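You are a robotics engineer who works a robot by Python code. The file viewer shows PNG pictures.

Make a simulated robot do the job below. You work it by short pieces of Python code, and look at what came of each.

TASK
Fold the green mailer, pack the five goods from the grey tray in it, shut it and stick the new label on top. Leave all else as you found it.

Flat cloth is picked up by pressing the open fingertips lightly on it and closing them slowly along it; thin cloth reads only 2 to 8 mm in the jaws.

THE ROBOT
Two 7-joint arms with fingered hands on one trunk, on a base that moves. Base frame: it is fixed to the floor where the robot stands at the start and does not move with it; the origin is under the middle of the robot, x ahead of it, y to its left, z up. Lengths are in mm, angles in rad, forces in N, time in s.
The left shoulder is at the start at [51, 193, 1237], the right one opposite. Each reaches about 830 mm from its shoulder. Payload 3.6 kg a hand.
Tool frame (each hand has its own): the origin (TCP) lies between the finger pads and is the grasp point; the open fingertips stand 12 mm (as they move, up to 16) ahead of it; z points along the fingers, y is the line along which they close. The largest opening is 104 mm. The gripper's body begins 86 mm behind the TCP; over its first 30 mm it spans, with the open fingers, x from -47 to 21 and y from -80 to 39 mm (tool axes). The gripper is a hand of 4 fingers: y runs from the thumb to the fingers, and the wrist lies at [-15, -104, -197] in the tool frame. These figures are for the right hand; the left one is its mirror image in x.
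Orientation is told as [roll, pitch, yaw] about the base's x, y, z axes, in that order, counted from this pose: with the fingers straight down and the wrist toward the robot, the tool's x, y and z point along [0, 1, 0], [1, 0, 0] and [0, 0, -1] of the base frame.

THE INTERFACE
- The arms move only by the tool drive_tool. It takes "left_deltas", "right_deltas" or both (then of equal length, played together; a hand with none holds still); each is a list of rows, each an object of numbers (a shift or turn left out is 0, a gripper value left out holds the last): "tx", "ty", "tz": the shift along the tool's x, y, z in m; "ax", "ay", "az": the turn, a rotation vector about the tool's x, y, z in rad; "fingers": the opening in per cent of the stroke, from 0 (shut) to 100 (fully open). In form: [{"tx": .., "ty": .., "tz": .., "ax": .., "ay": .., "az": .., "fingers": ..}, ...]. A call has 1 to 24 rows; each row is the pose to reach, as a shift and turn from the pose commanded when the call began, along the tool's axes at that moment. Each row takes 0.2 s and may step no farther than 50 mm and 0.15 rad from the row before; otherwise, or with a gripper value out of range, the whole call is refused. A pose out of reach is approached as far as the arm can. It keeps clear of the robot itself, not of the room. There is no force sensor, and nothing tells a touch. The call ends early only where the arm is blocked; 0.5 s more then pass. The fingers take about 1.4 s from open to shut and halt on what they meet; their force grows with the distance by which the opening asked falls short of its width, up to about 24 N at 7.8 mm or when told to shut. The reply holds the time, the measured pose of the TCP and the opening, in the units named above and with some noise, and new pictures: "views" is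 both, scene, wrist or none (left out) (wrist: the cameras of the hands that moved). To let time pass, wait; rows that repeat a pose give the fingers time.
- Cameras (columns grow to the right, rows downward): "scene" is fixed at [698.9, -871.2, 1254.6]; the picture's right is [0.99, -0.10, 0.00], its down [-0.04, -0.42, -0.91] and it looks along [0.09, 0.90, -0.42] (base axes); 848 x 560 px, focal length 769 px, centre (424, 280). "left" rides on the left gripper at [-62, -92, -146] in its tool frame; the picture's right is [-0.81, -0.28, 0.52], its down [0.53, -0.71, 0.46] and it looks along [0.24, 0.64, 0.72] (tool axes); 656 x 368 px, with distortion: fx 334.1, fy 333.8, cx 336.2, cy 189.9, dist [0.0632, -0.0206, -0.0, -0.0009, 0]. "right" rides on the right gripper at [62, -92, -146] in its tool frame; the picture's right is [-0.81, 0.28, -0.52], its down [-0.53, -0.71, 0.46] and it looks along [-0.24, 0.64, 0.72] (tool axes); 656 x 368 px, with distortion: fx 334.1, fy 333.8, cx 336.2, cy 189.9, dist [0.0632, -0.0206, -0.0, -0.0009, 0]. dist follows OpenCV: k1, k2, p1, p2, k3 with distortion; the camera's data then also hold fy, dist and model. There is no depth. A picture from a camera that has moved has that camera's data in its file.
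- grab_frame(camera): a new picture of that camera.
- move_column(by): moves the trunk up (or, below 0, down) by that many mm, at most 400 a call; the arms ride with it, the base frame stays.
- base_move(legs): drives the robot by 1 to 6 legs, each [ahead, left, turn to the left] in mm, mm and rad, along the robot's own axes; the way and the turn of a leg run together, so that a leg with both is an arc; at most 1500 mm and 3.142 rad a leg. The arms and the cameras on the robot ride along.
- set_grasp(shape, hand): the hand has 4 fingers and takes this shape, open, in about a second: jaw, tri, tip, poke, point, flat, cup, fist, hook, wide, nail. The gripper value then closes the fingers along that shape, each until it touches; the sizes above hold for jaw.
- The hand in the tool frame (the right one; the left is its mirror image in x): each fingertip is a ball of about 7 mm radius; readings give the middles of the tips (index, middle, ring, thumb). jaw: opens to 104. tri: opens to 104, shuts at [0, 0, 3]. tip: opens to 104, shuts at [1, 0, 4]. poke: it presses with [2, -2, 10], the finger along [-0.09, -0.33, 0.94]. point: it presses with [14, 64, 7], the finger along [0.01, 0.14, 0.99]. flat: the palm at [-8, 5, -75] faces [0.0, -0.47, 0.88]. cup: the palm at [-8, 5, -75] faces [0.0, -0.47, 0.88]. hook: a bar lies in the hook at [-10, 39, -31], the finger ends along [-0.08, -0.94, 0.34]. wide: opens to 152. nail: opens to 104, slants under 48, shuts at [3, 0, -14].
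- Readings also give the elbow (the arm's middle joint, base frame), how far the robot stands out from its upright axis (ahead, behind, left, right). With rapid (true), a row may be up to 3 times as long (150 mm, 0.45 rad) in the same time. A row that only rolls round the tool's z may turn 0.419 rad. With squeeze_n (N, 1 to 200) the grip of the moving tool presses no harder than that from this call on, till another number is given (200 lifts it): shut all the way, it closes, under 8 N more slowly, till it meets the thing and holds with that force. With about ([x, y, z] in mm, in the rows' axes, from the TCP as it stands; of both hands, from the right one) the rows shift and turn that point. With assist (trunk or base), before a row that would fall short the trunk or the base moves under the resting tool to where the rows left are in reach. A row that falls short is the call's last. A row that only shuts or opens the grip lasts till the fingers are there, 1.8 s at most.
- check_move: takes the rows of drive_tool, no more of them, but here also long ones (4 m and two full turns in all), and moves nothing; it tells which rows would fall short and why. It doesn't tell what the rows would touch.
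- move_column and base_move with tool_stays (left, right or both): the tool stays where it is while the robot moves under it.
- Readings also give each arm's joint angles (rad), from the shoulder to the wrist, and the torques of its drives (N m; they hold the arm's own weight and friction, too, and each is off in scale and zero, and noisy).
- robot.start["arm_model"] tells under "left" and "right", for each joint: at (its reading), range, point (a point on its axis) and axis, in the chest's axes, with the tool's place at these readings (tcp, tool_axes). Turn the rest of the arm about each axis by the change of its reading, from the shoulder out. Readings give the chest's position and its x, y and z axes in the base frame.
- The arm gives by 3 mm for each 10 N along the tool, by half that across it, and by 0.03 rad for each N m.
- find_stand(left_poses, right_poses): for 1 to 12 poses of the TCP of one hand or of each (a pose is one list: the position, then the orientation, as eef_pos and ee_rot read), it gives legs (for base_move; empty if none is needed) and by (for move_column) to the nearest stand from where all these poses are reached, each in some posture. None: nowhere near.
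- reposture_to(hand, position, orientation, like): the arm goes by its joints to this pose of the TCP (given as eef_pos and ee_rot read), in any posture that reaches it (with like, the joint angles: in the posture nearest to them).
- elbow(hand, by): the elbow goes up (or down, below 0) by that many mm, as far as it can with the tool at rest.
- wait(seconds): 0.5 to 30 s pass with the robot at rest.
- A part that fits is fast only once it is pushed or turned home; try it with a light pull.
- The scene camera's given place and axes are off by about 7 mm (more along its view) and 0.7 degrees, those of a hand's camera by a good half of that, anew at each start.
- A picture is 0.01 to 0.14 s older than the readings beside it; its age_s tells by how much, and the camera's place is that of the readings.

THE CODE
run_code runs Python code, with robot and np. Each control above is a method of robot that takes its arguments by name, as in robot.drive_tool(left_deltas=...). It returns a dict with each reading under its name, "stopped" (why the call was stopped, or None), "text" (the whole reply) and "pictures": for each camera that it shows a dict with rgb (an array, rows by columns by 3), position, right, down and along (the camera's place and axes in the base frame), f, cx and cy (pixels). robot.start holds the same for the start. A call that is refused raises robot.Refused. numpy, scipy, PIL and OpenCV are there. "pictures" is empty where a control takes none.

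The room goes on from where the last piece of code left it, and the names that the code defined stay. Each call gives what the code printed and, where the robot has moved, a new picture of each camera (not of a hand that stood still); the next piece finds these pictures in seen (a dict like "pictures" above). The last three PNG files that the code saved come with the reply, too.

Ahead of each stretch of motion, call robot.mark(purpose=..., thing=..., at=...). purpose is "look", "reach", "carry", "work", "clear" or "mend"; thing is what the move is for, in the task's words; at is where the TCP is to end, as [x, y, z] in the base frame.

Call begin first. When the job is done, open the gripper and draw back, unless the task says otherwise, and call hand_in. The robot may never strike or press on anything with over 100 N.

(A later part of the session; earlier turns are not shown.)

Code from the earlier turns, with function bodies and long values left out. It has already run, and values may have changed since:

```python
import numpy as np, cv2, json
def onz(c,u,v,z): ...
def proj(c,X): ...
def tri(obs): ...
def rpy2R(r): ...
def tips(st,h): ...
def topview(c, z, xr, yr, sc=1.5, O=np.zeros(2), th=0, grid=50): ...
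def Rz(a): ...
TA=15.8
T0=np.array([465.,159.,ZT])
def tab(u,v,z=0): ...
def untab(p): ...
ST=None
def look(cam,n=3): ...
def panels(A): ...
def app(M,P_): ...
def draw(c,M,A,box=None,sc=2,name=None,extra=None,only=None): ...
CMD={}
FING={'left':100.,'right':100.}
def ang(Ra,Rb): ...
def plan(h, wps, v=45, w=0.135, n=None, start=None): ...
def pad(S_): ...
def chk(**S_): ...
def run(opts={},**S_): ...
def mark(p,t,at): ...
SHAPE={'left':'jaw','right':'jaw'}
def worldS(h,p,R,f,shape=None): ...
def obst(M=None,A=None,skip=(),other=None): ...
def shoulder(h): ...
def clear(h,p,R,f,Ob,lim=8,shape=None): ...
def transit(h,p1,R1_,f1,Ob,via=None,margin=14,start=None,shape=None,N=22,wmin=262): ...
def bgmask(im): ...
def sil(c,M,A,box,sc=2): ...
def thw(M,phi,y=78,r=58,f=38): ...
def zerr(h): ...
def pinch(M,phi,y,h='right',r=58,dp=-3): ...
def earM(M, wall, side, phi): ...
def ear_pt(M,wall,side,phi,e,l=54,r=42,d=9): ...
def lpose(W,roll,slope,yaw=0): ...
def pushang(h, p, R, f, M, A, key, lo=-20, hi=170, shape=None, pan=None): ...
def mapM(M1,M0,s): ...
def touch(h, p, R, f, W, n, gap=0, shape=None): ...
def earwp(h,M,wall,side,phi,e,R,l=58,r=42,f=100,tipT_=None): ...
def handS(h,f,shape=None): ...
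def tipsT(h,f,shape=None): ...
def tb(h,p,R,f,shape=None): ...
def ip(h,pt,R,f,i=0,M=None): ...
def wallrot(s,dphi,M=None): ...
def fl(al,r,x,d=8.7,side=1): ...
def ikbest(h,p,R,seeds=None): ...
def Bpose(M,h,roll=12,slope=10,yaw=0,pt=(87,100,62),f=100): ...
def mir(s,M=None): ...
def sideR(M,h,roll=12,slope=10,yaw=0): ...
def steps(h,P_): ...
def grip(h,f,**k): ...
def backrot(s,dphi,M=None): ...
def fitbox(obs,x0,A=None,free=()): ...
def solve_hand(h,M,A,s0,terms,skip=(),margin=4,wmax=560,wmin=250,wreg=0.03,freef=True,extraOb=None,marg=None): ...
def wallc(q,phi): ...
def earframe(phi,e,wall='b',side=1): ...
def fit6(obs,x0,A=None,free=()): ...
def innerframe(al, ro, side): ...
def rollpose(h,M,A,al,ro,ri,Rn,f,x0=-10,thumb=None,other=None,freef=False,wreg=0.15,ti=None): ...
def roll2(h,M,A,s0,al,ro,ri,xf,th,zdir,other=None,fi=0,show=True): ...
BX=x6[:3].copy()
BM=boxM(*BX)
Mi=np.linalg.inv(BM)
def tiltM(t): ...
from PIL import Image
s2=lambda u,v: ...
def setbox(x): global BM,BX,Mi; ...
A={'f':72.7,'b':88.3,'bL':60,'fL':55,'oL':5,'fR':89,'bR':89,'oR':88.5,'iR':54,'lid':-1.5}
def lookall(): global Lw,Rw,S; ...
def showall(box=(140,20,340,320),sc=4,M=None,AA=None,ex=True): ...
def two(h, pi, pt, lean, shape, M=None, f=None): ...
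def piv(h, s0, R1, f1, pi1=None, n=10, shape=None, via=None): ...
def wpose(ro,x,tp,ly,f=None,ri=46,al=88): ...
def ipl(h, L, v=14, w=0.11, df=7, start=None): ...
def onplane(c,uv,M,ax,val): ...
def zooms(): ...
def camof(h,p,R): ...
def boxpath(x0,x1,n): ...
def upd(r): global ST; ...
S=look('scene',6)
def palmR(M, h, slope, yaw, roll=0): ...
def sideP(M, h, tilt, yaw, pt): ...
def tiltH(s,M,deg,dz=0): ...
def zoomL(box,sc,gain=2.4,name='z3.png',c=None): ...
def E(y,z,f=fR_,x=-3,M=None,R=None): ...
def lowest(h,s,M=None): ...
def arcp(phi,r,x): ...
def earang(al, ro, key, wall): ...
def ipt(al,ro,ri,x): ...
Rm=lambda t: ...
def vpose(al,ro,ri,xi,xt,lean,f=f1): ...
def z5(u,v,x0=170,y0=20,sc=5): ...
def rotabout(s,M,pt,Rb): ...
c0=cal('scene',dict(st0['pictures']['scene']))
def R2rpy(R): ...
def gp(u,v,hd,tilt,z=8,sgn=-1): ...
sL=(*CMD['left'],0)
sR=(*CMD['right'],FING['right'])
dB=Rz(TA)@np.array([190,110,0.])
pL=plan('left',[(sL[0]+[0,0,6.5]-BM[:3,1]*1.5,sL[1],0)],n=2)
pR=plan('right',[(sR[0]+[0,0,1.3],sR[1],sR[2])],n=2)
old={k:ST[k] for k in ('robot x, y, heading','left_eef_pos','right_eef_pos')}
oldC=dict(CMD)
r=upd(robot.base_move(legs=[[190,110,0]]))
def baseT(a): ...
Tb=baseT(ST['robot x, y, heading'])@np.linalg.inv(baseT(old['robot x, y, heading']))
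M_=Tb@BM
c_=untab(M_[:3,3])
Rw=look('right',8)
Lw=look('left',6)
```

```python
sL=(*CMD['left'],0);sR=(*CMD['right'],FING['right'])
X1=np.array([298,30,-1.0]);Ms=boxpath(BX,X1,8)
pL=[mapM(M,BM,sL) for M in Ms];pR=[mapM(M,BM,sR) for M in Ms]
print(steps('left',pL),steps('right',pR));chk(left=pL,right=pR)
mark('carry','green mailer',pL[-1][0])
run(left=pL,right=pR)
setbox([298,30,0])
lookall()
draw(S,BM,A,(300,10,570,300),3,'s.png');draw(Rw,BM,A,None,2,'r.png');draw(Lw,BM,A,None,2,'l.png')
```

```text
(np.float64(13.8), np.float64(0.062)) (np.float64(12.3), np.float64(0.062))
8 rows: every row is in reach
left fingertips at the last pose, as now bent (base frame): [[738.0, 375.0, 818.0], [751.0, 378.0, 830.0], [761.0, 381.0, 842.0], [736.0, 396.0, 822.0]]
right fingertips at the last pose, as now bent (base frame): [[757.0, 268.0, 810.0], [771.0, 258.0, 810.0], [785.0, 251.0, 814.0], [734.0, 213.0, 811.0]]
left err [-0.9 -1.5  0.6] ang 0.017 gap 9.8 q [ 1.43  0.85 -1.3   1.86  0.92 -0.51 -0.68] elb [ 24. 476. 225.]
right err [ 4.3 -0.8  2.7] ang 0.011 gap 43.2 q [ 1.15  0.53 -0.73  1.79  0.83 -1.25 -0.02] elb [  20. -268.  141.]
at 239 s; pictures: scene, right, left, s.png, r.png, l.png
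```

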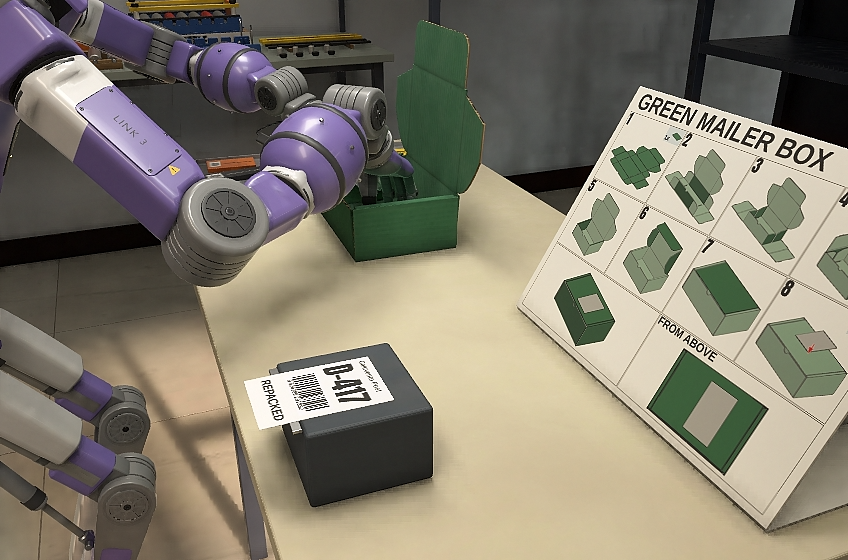

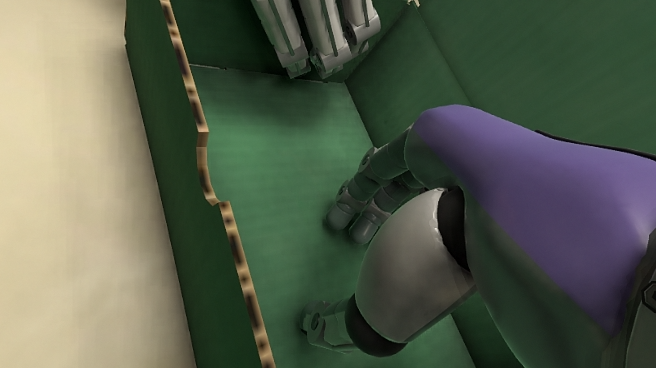

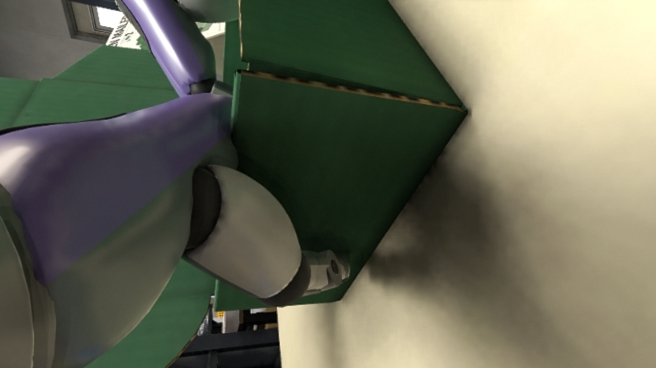

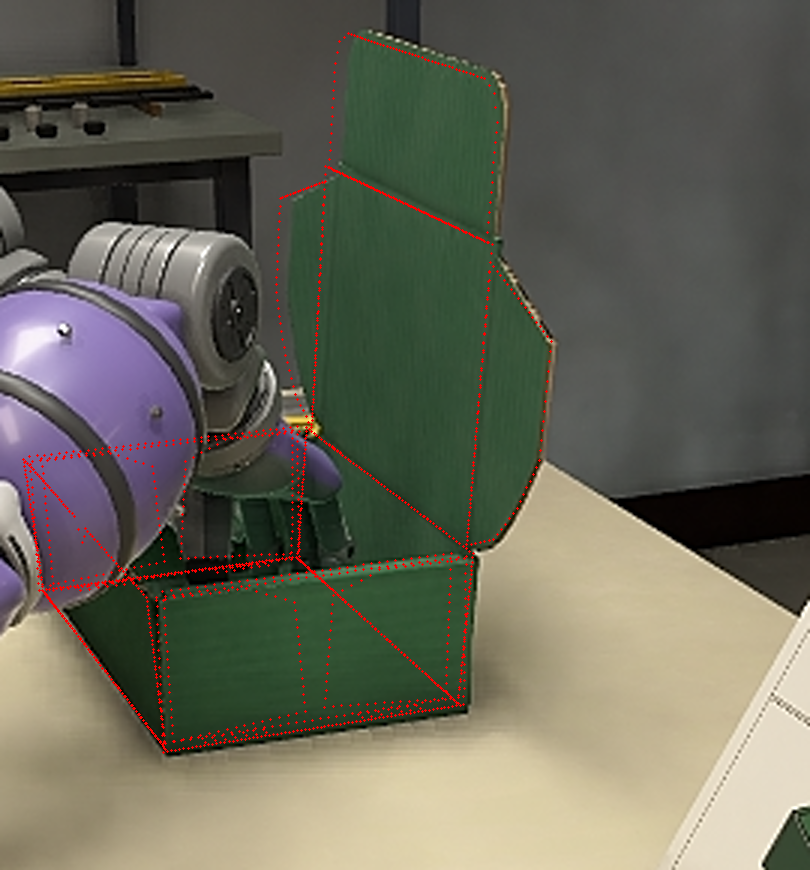

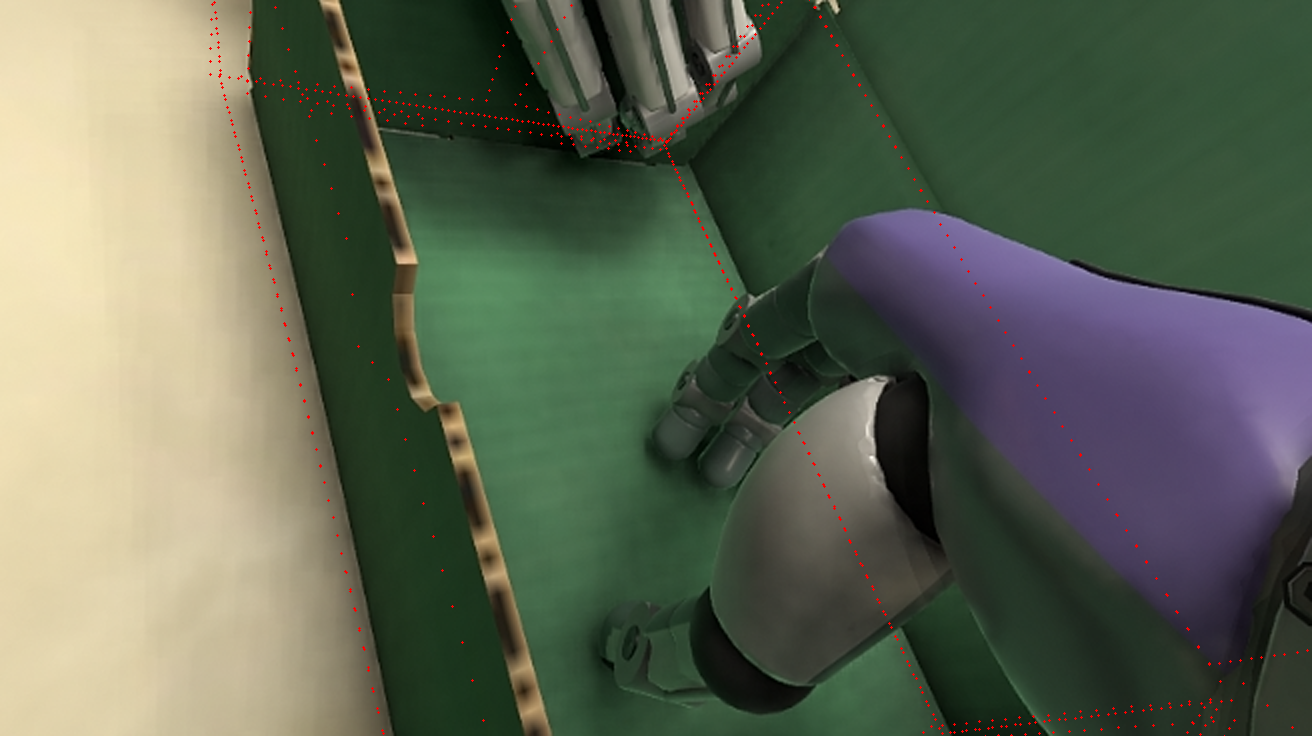

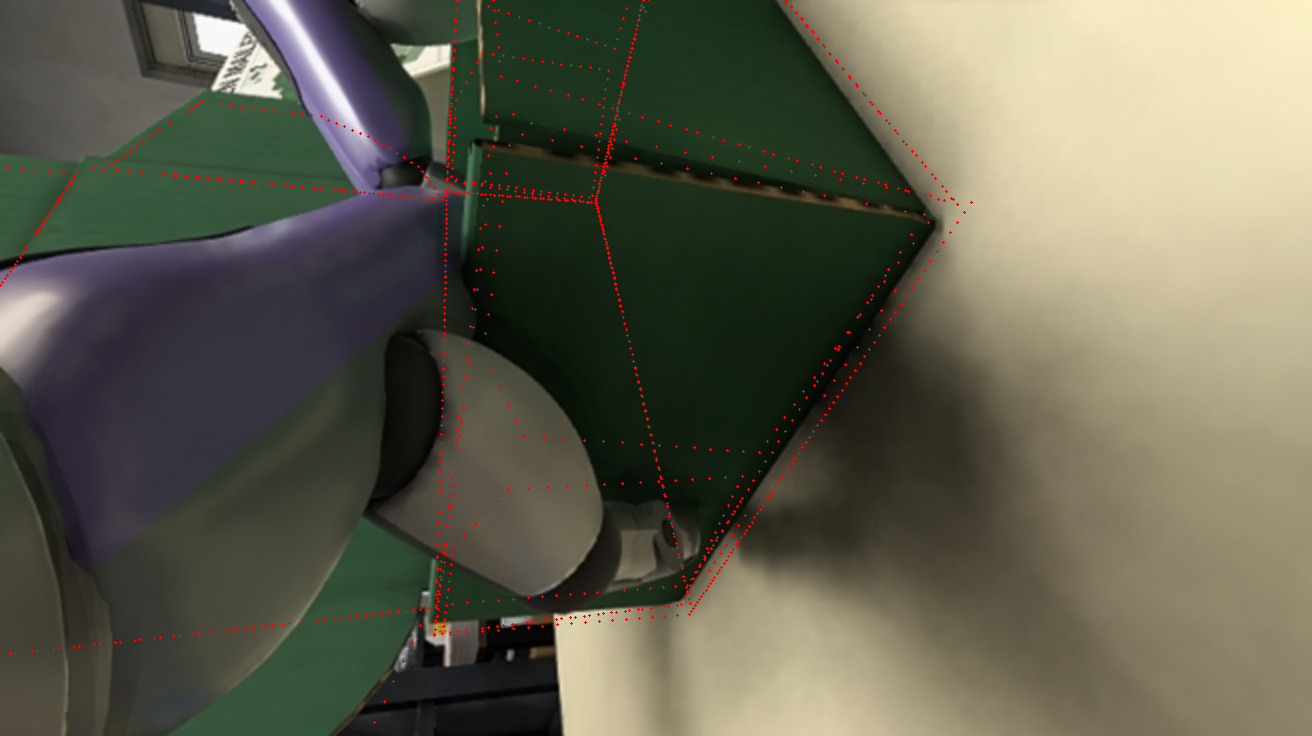

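```python
setbox([300.5,27,-1])
s=(*CMD['left'],0)
P=plan('left',[(s[0]+[0,0,-9]-BM[:3,1]*1.0,s[1],0)],v=3.1)
mark('work','green mailer: top of the left wall',P[-1][0])
run(dict(squeeze_n=2.5),left=P)
print(app(Mi,ST['left_eef_pos']).round(1),app(Mi,tips(ST,'left')).round(1),zerr('right'))
Rw=look('right',5);zoomL((170,20,370,110),7,2.2,'z3.png',Rw)
Lw=look('left',4);zoomL((200,30,300,130),8,2.2,'z4.png',Lw)
```

```text
left err [-1.  -1.8  7.5] ang 0.026 gap 10.1 q [ 1.43  0.85 -1.3   1.84  0.93 -0.5  -0.69] elb [ 22. 474. 217.]
[[ 21.4 116.1  22.5]] [[ 18.7 105.3  17.2]
 [ 32.6 105.4  27.5]
 [ 41.8 105.1  40.8]
 [ 23.1 126.1  20.9]] 2.968995716118684
at 240 s; pictures: scene, z3.png, z4.png
```

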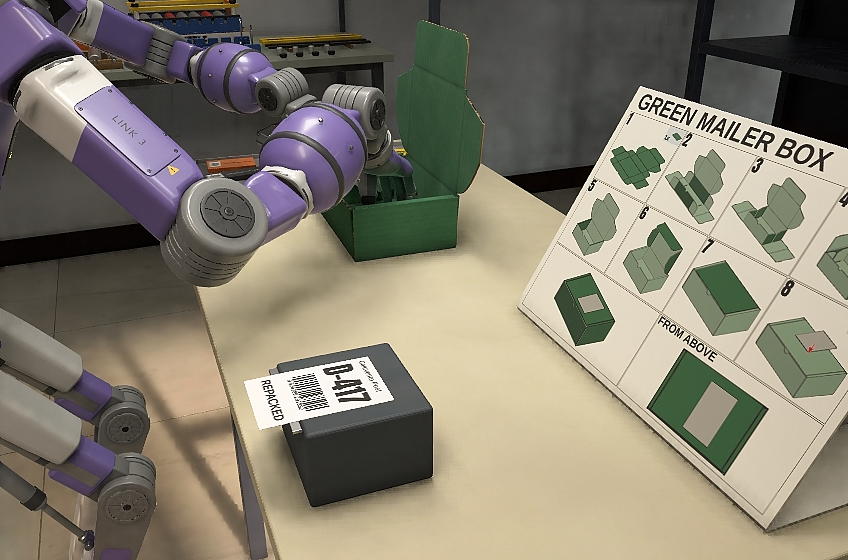

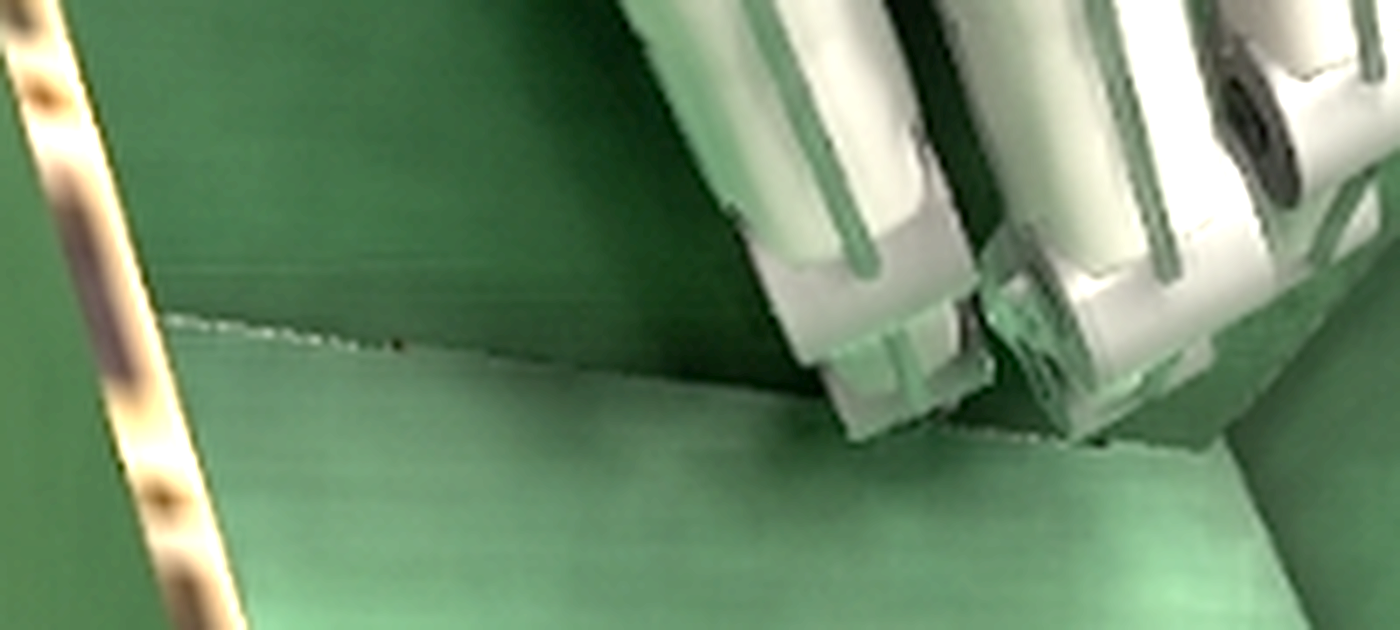

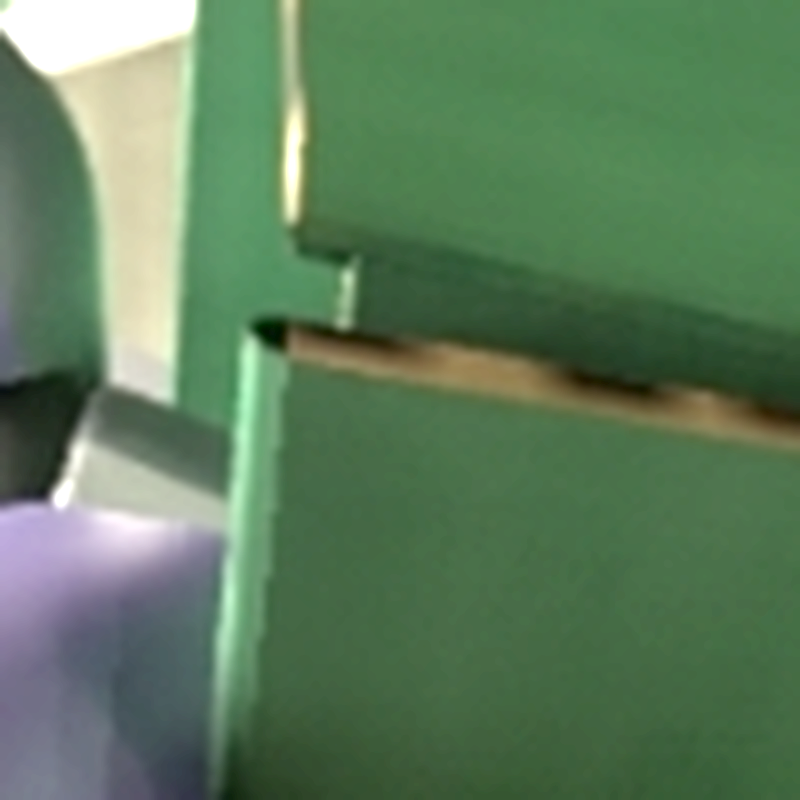

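```python
s=(*CMD['left'],0)
P=[(s[0],s[1],11),(s[0]+[0,0,2],s[1],24),(s[0]+[0,0,10],s[1],28),(s[0]+[0,0,26],s[1],28)]
mark('clear','green mailer',P[-1][0])
run(dict(squeeze_n=200),left=P)
print(app(Mi,tips(ST,'left')).round(1))
Rw=look('right',5);zoomL((150,0,400,110),5,2.0,'z3.png',Rw)
Lw=look('left',4)
```

```text
left err [ 0.6 -1.3 -0.9] ang 0.014 gap 42.2 q [ 1.45  0.86 -1.28  1.88  0.93 -0.54 -0.67] elb [ 26. 479. 224.]
[[ 21.8  88.   35.2]
 [ 35.3  89.5  45.8]
 [ 44.8  89.3  60.1]
 [ 24.  145.6  35.8]]
at 242 s; pictures: scene, left, z3.png
```

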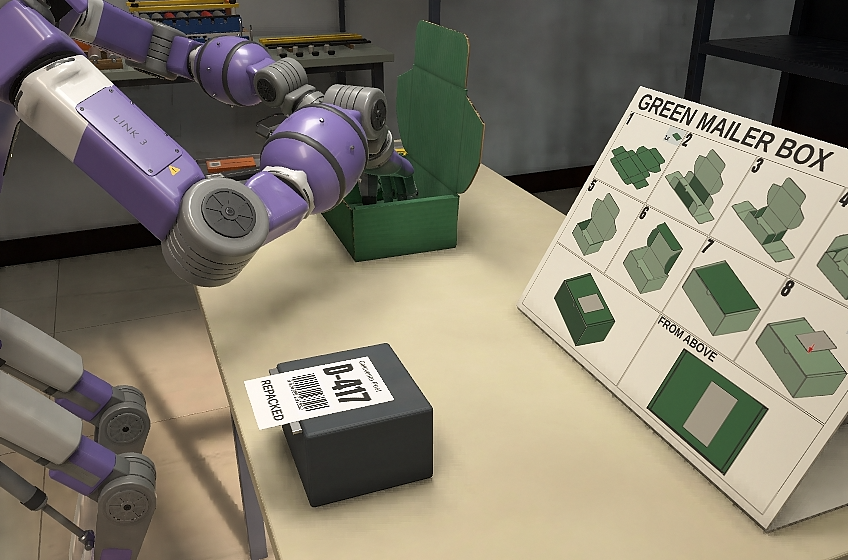

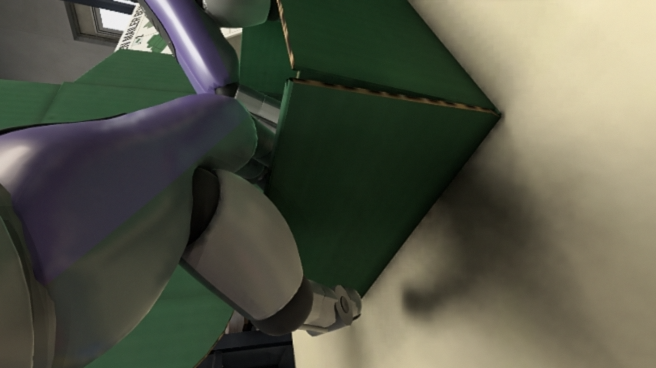

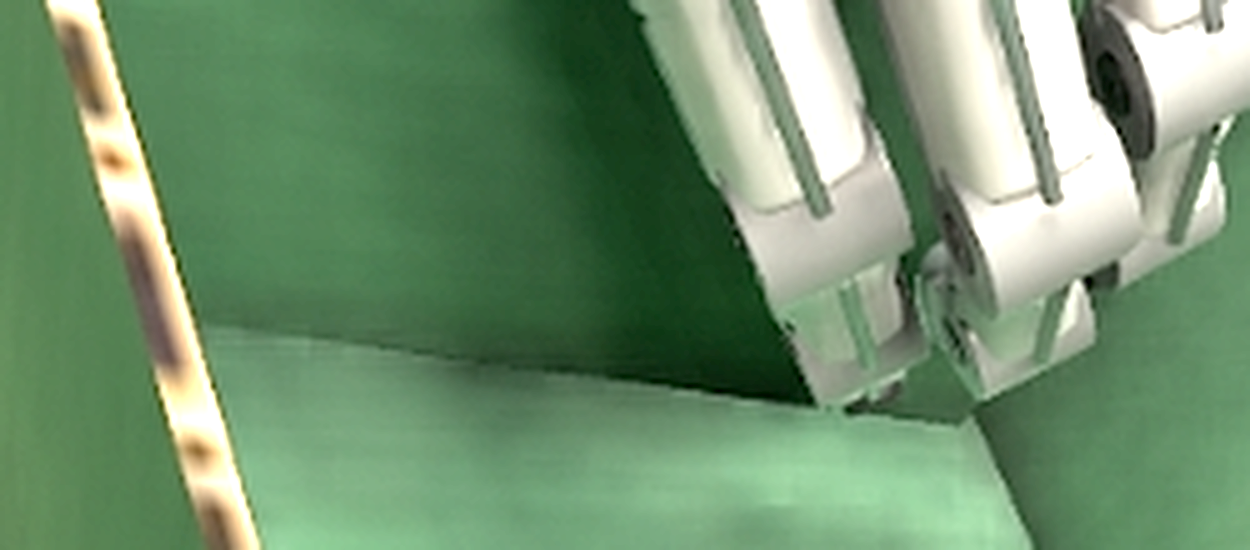

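```python
G={'orange':[125,423,0,90,50],'black':[122,346,8,120,40],'pink':[260,368,-32,118,52],'yellow':[434,363,-10,120,45],'blue':[425,285,-2,123,48]}
def gpoly(g,z=15):
    u,v,hd,L,W=g[:5];return np.array([tab(*(np.array([u,v,0])+Rz(hd)@[a*L/2,b*W/2,0])[:2],z) for a,b in ((-1,-1),(1,-1),(1,1),(-1,1))])
for pose in [gp(420,335,-8,25,z=120),gp(400,350,-10,15,z=130)]:
    c=camof('left',*pose);print(ikbest('left',*pose),untab(c['position']).round())
    for k,g in G.items(): print('  ',k,proj(c,gpoly(g)).round().astype(int).tolist())
pk=sideP(BM,'right',20,0,(10,-235,185));c=camof('right',*pk);print(ikbest('right',*pk),proj(c,app(BM,panels(A)['base'])).round().tolist(),[proj(c,gpoly(g).mean(0)[None]).round().tolist() for g in G.values()])
print(untab(shoulder('left')),untab(shoulder('right')))
```

```text
[ 1.71  0.7  -0.9   0.91  1.77 -1.38 -1.8 ] e0/0.00 m0.63 j6 W563 elb[ 77. 444. 277.] [313. 445. 224.]
   orange [[-53869, 34767], [571, 84], [-12109, 3769], [-41237558, 20221913]]
   black [[-353, 835], [805, -119], [876, -87], [-10199, 8657]]
   pink [[892, -63], [562, 100], [590, 181], [922, 64]]
   yellow [[516, 234], [394, 320], [417, 382], [569, 305]]
   blue [[441, 148], [361, 251], [382, 294], [480, 186]]
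[ 1.85  0.65 -1.01  0.71  1.81 -1.57 -1.81] e0/0.00 m0.44 j6 W590 elb[ 95. 428. 304.] [317. 460. 253.]
   orange [[740, -11], [858, 24], [929, 85], [-1712, 938]]
   black [[816, -174], [682, 15], [779, 24], [830, -127]]
   pink [[754, 57], [507, 151], [525, 217], [817, 144]]
   yellow [[467, 257], [356, 332], [374, 390], [505, 317]]
   blue [[409, 180], [328, 268], [346, 308], [439, 215]]
[ 1.55  1.07 -0.74  1.61  1.79 -1.37 -1.24] e0/0.00 m0.64 j6 W462 elb[ -12. -390.  285.] [[165.0, 128.0], [275.0, 225.0], [332.0, 110.0], [267.0, 25.0]] [[[293.0, -102.0]], [[275.0, -94.0]], [[332.0, -14.0]], [[381.0, 67.0]], [[371.0, 83.0]]]
[-164.95779314  259.65505774  351.34899572] [-165.66818922 -125.53687971  351.34899572]
at 242 s; pictures: none, as the robot has not moved
```

```python
Ob=obst(BM,A)
sL=(*CMD['left'],28);sR=(*CMD['right'],28)
# left: up and back out of the box, then over the tray
l1=(sL[0]+BM[:3,:3]@[-28,0,68],sL[1],28)
hov=gp(402,332,-6,28,z=112)
PL=plan('left',[l1],v=28);PL+=plan('left',transit('left',hov[0],hov[1],40,Ob,start=l1,margin=22),v=38,start=l1)
r1=(sR[0]+BM[:3,:3]@[-8,0,95],sR[1],28)
pk=sideP(BM,'right',20,0,(10,-240,185))
PR=plan('right',[r1],v=34);PR+=plan('right',transit('right',pk[0],pk[1],40,Ob,start=r1,margin=22),v=38,start=r1)
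print(len(PL),len(PR),steps('left',PL),steps('right',PR))
Q=pad(dict(left=PL,right=PR))
for a,b in zip(Q['left'],Q['right']):
    ol=obst(BM,A,other=worldS('right',*b));print(untab(a[0]).round(),clear('left',*a,ol,16),'|',untab(b[0]).round(),clear('right',*b,Ob,16))
chk(left=PL,right=PR)
```

```text
left transit worst 0.0
right transit worst 0.0
9 10 (np.float64(36.0), np.float64(0.047)) (np.float64(32.7), np.float64(0.118))
[316. 145.  65.] W345 iL:f1_9 15 | [290.   0.  44.] W378 
[306. 145.  88.] W330  | [287.   1.  76.] W371 
[297. 145. 110.] W316  | [285.   1. 107.] W366 
[312. 177. 115.] W344  | [288. -30. 119.] W370 
[326. 211. 115.] W375  | [291. -60. 130.] W378 
[341. 243. 112.] W409  | [294. -91. 141.] W389 
[359. 274. 111.] W447  | [ 297. -122.  152.] W404 
[381. 303. 112.] W488  | [ 300. -152.  164.] W421 
[402. 332. 112.] W530  | [ 303. -183.  175.] W442 
[402. 332. 112.] W530  | [ 306. -213.  186.] W464 
10 rows: every row is in reach
left fingertips at the last pose, as now bent (base frame): [[764.0, 559.0, 902.0], [779.0, 561.0, 910.0], [791.0, 562.0, 921.0], [760.0, 616.0, 905.0]]
right fingertips at the last pose, as now bent (base frame): [[806.0, 62.0, 983.0], [821.0, 66.0, 988.0], [834.0, 71.0, 998.0], [825.0, 9.0, 986.0]]
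at 242 s; pictures: scene
```

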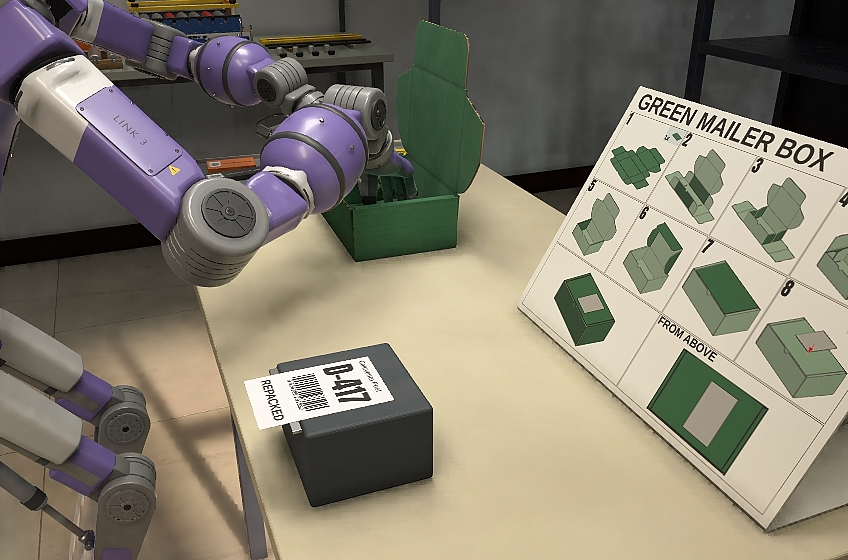

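```python
PL=[(p,R,28) for p,R,f in PL];PR=[(p,R,28) for p,R,f in PR]
mark('reach','goods in the grey tray',PL[-1][0])
run(left=PL,right=PR)
r=upd(robot.set_grasp(shape='tip',hand='left'));SHAPE['left']='tip';FING['left']=100
print(ST['left_fingertips'],ST['left_finger_gap'],ST['chest position'])
lookall()
draw(S,BM,A,(170,10,570,300),3,'s.png');draw(Rw,BM,A,None,2,'r.png');Image.fromarray(cv2.resize(Lw['rgb'],None,fx=2,fy=2,interpolation=cv2.INTER_CUBIC)).save('l.png')
```

```text
left err [ 1.4 -0.8 -2.9] ang 0.012 gap 42.2 q [ 1.74  0.86 -1.17  1.13  1.98 -1.15 -1.76] elb [ 51. 480. 288.]
right err [0.4 0.4 1.8] ang 0.011 gap 43.0 q [ 1.35  0.93 -0.38  1.62  1.62 -1.56 -1.22] elb [  -1. -370.  243.]
[[-0.6, 57.0, 3.4], [8.7, -4.2, -43.8], [25.5, -6.9, -51.9], [0.1, -57.4, 2.1]] 97.6 [270.9, 173.8, 1161.0]
at 246 s; pictures: scene, right, left, s.png, r.png, l.png
```

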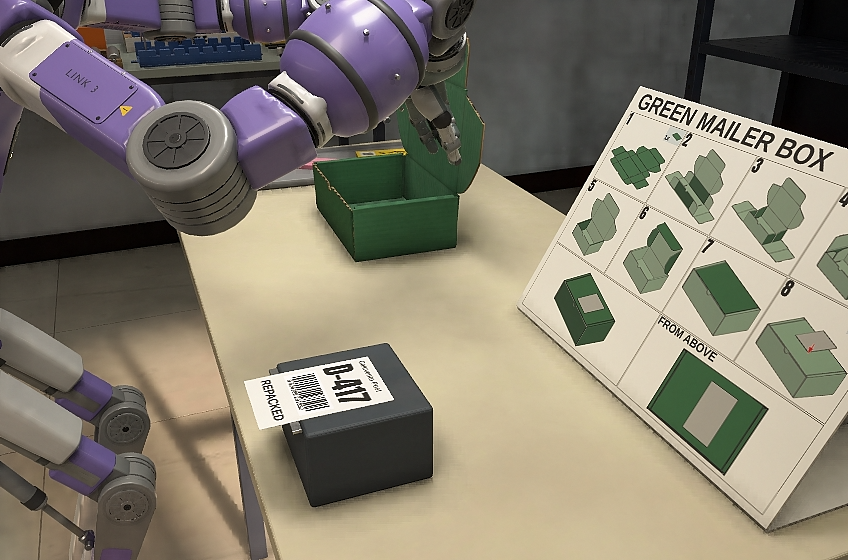

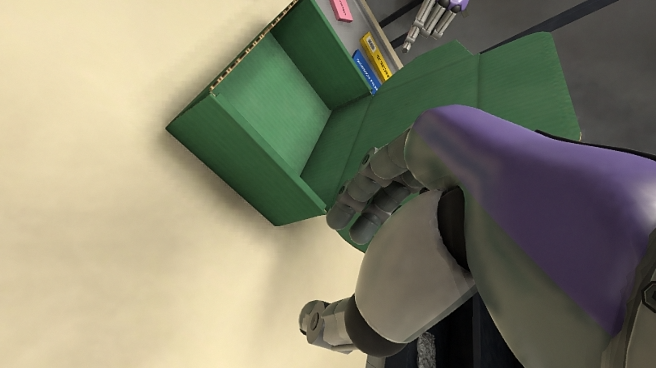

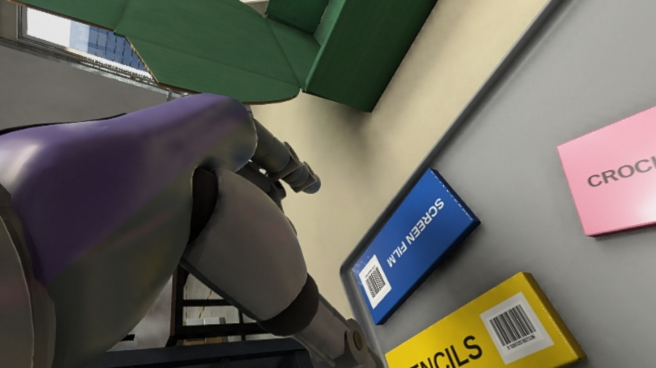

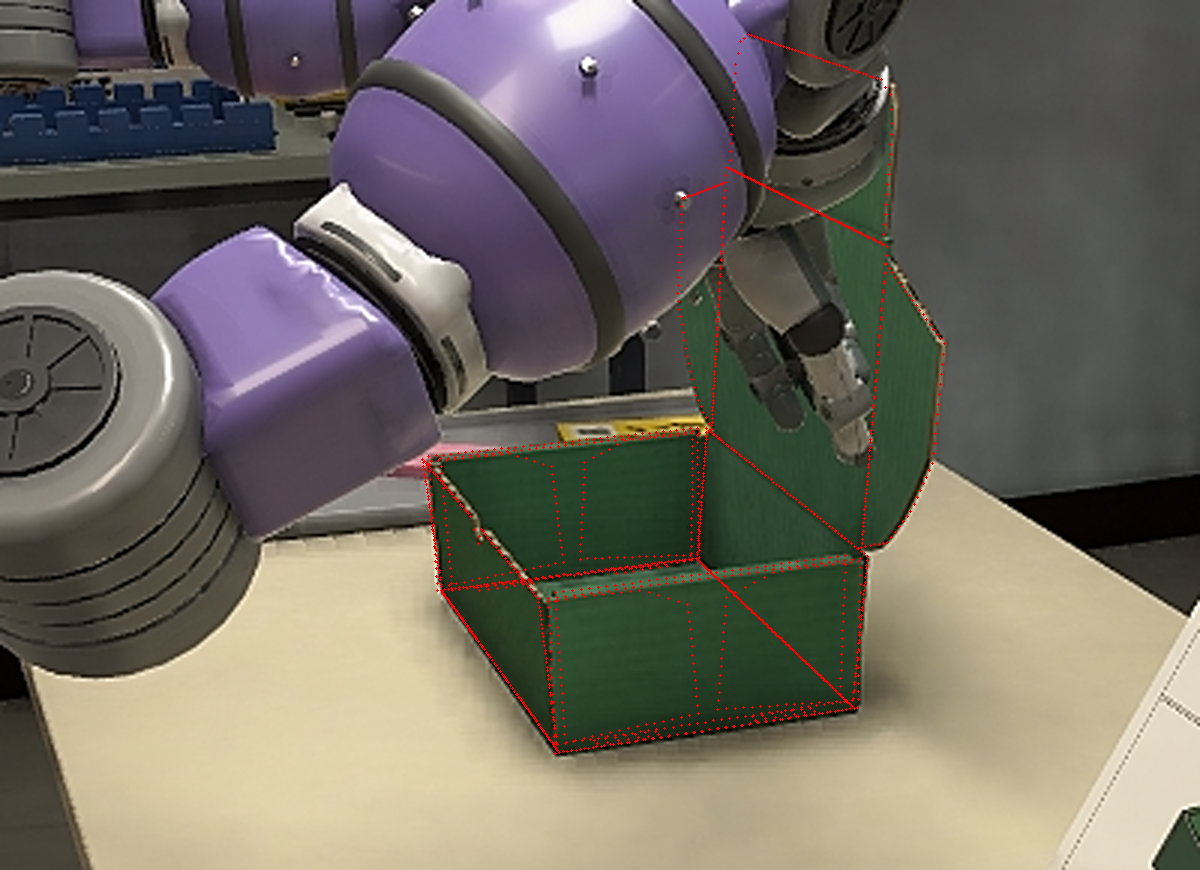

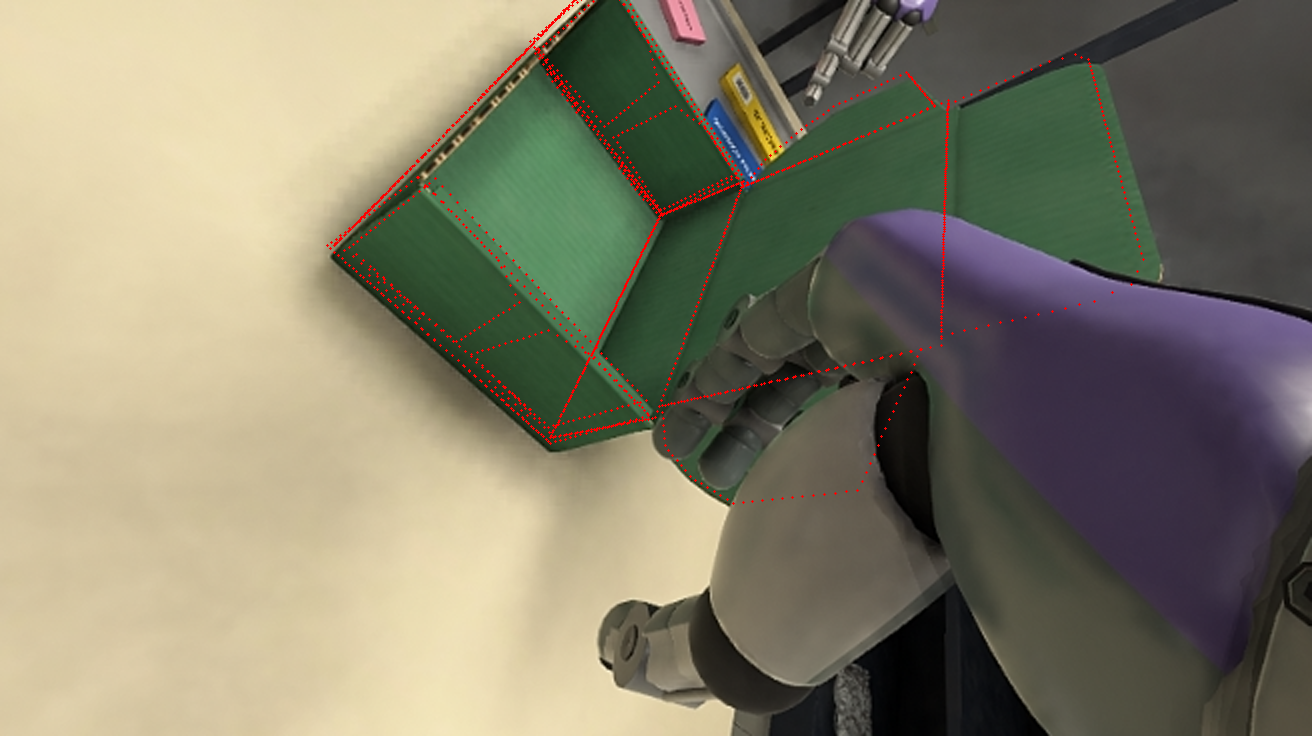

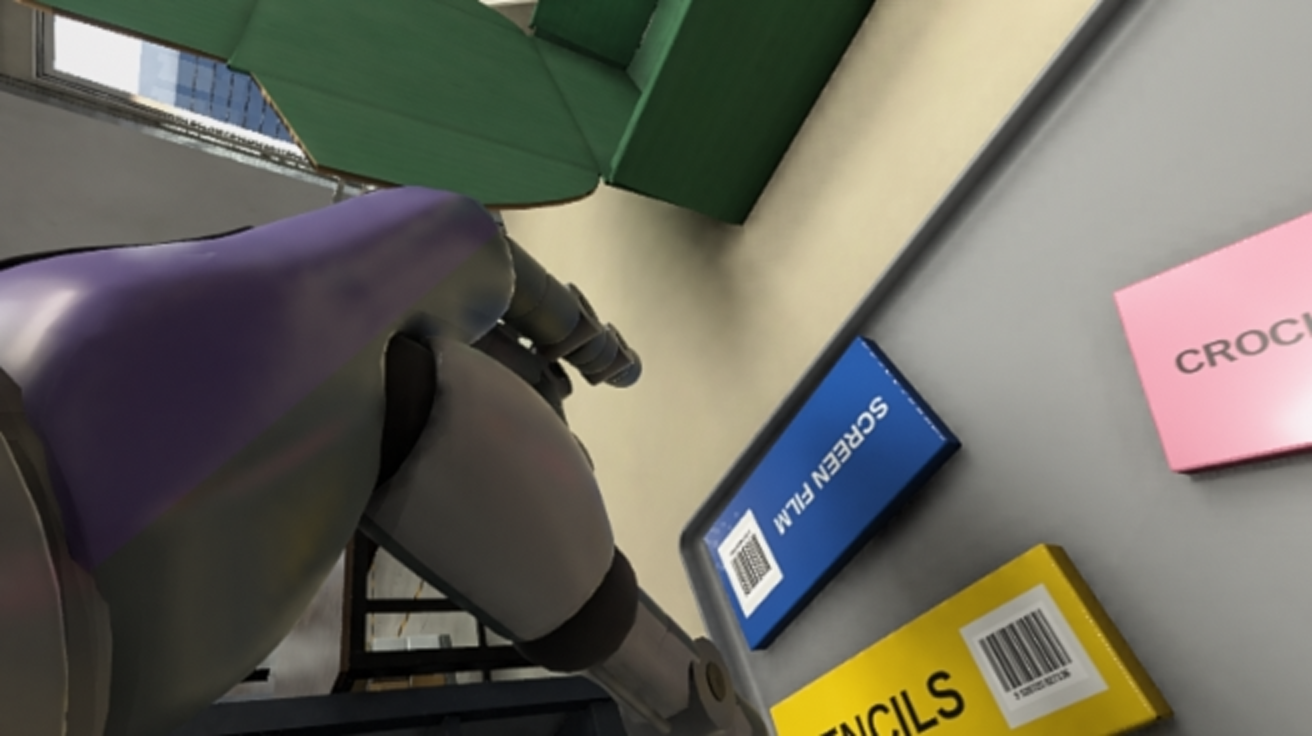

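```python
Lh=look('left',6);Rh=look('right',6)
Image.fromarray(cv2.resize(Lh['rgb'][140:368,330:610],None,fx=5,fy=5,interpolation=cv2.INTER_LANCZOS4)).save('z3.png')
Image.fromarray(cv2.resize(Rh['rgb'][0:100,310:420],None,fx=10,fy=10,interpolation=cv2.INTER_LANCZOS4)).save('z4.png')
Image.fromarray(cv2.resize(c0['rgb'][135:180,340:455],None,fx=12,fy=12,interpolation=cv2.INTER_LANCZOS4)).save('z5.png')
```

```text
at 246 s; pictures: z3.png, z4.png, z5.png
```

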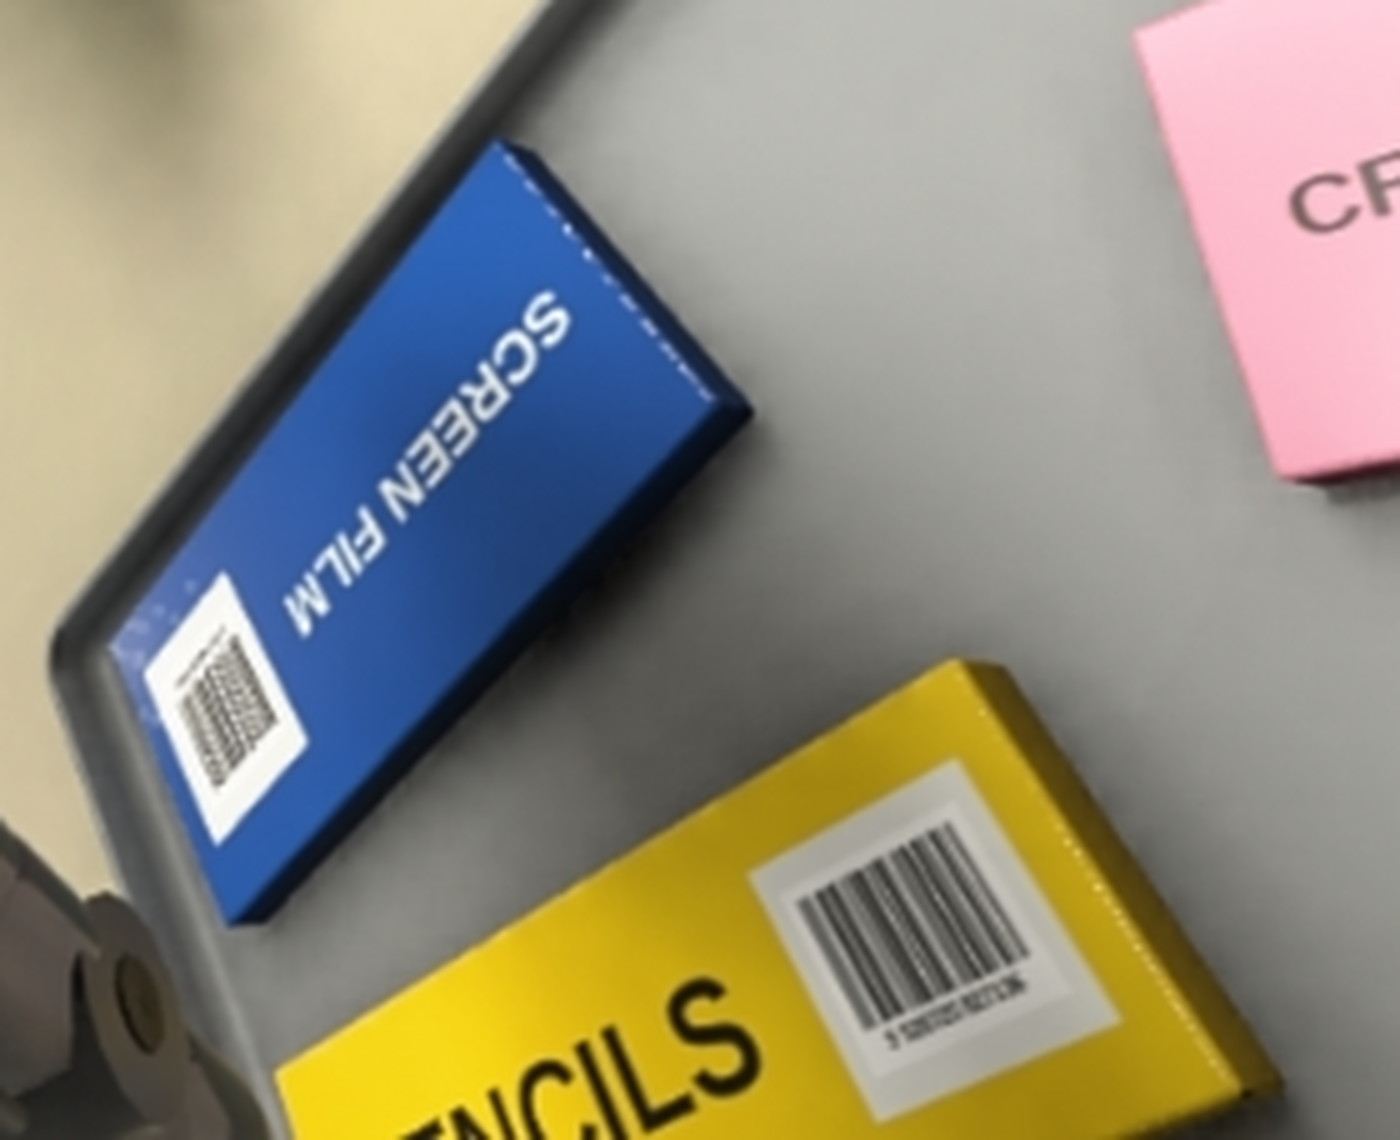

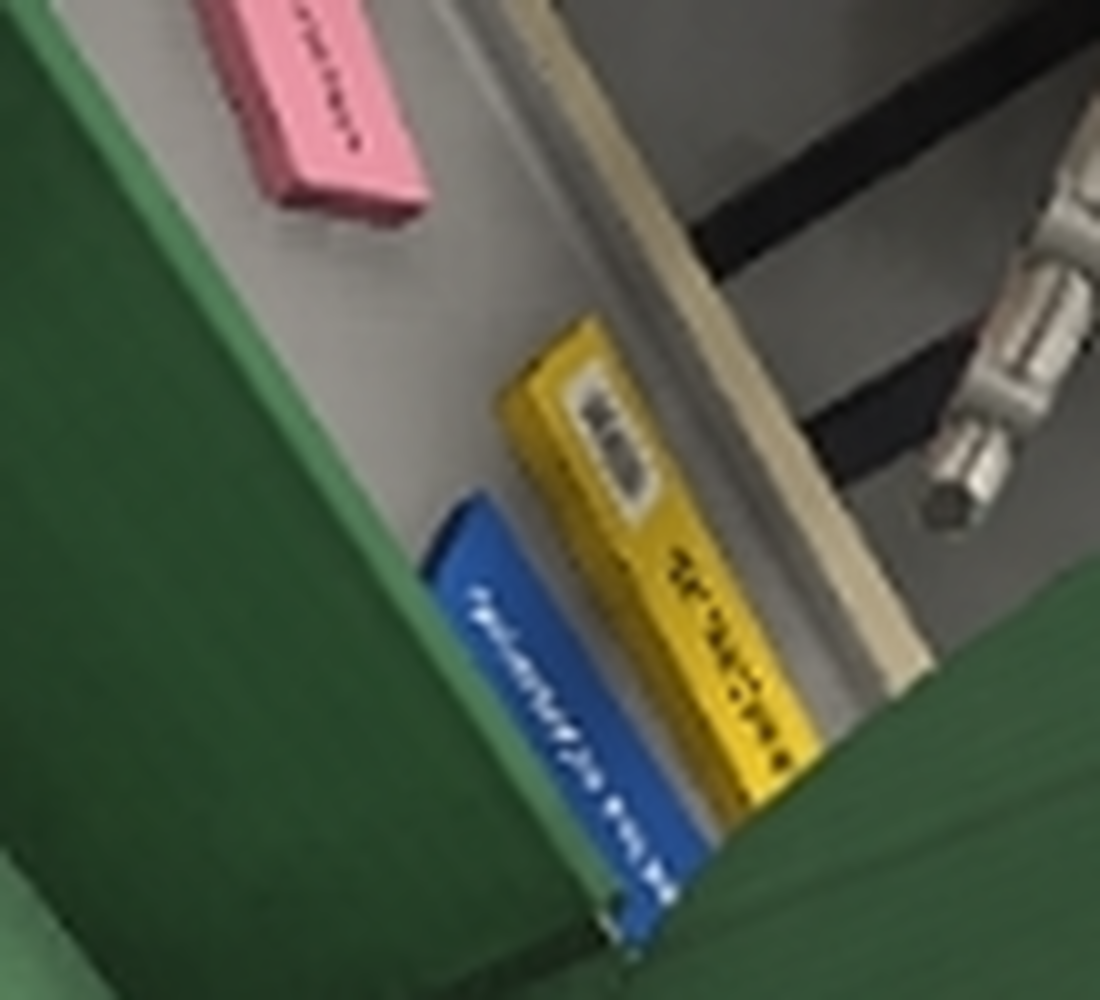

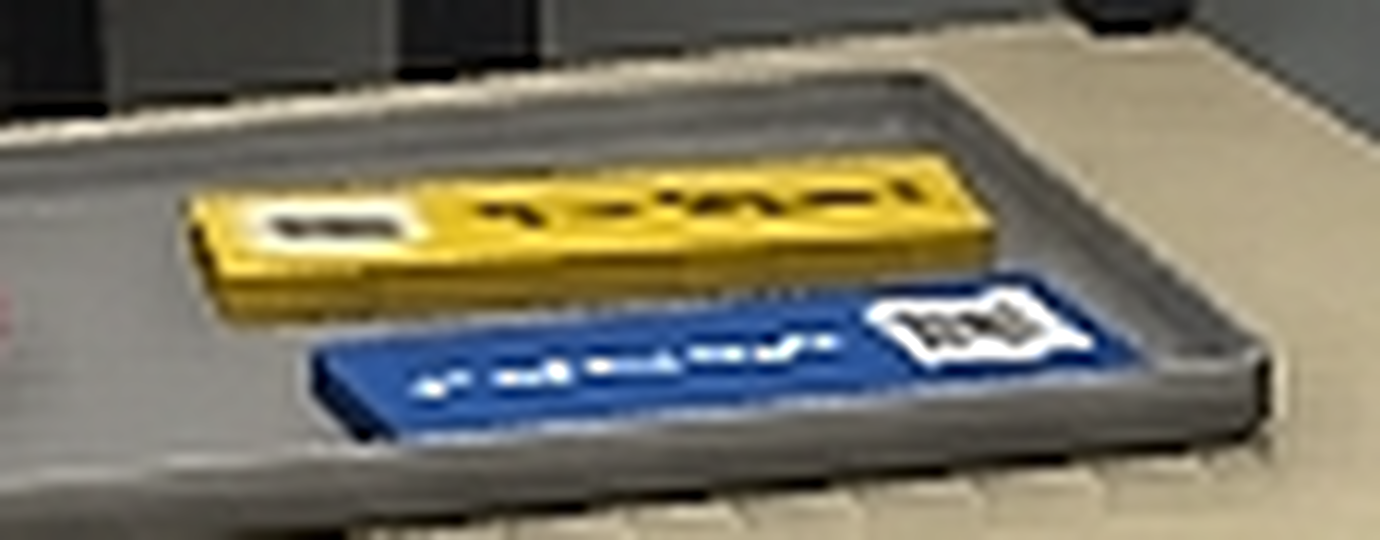

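```python
def zp(x0,y0,sc): return lambda u,v:(x0+(u+.5)/sc-.5,y0+(v+.5)/sc-.5)
l_=zp(330,140,5);r_=zp(310,0,10);s_=zp(340,135,12)
def T3(n,*obs):
    X,e=tri(obs);print(n,untab(X).round(1),e);return untab(X)
T3('blue NL top',(Lh,*l_(720,403)),(Rh,*r_(482,490)),(c0,*s_(316,346)))
T3('blue FL top',(Lh,*l_(229,927)),(c0,*s_(1030,274)))
T3('yel NR top',(Lh,*l_(955,657)),(Rh,*r_(522,380)),(c0,*s_(222,280)))
T3('yel NL top',(Lh,*l_(1240,1096)),(Rh,*r_(594,313)),(c0,*s_(186,198)))
T3('yel FR top',(Lh,*l_(272,1074)),(c0,*s_(995,226)))
T3('yel NR bot',(Lh,*l_(1003,664)),(Rh,*r_(492,403)),(c0,*s_(226,324)))
T3('pink FR top',(Lh,*l_(1133,33)),(Rh,*r_(303,183)))
T3('pink FL top',(Lh,*l_(1281,478)),(Rh,*r_(432,202)))
T3('rim FR',(Lh,*l_(50,645)),(c0,*s_(1268,355)))
for z in (11,13,15):
    print(z,[untab(onz(Lh,*l_(*q),T0[2]+z)).round(1)[:2].tolist() for q in ((497,140),(720,403),(229,927),(108,650))])
for z in (16,18,20):
    print('rim',z,[untab(onz(Lh,*l_(*q),T0[2]+z)).round(1)[:2].tolist() for q in ((552,0),(568,0),(250,365),(262,372))])
for z in (2,3,4): print('bot',z,[untab(onz(Lh,*l_(*q),T0[2]+z)).round(1)[:2].tolist() for q in ((530,148),(756,412),(266,922),(1003,664),(1285,1085))])
```

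```text
blue NL top [371.5 323.7  11.4] [1.3, 2.7, 1.5]
blue FL top [494.4 321.5  10.4] [1.1, 1.1]
yel NR top [369.5 365.8  11.5] [0.3, 2.5, 2.4]
yel NL top [377.3 410.7  12.6] [0.5, 3.0, 2.6]
yel FR top [497.2 344.5  12. ] [1.1, 1.1]
yel NR bot [369.9 366.4   3.4] [0.9, 2.9, 2.0]
pink FR top [309.3 330.2  12.4] [2.3, 2.3]
pink FL top [334.1 373.   12.8] [2.0, 2.0]
rim FR [507.4 253.   13.5] [0.1, 0.1]
11 [[369.1, 266.0], [370.2, 323.7], [495.4, 321.3], [495.5, 263.8]]
13 [[368.3, 267.8], [369.4, 324.9], [493.3, 322.5], [493.4, 265.6]]
15 [[367.5, 269.6], [368.6, 326.1], [491.2, 323.7], [491.3, 267.4]]
rim 16 [[346.4, 262.7], [344.8, 265.2], [428.2, 255.7], [426.8, 259.0]]
rim 18 [[345.8, 264.5], [344.2, 267.0], [426.8, 257.7], [425.4, 260.9]]
rim 20 [[345.2, 266.4], [343.7, 268.9], [425.3, 259.6], [423.9, 262.8]]
bot 2 [[369.4, 264.6], [370.9, 323.1], [496.0, 320.4], [369.4, 366.0], [377.2, 410.1]]
bot 3 [[369.1, 265.4], [370.6, 323.7], [495.0, 321.0], [369.0, 366.3], [376.8, 410.3]]
bot 4 [[368.7, 266.3], [370.2, 324.3], [494.0, 321.6], [368.6, 366.7], [376.4, 410.4]]
at 246 s; pictures: none, as the robot has not moved
```

```python
a=topview(Lh,T0[2]+13,(280,530),(225,430),4,T0[:2],np.radians(TA),grid=25)
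a=np.clip(255*(a/255*1.3)**.75,0,255).astype('uint8')
Image.fromarray(a).save('t1.png')
b=topview(Rh,T0[2]+13,(250,530),(225,480),3,T0[:2],np.radians(TA),grid=25);Image.fromarray(b).save('t2.png')
```

```text
at 246 s; pictures: t1.png, t2.png
```

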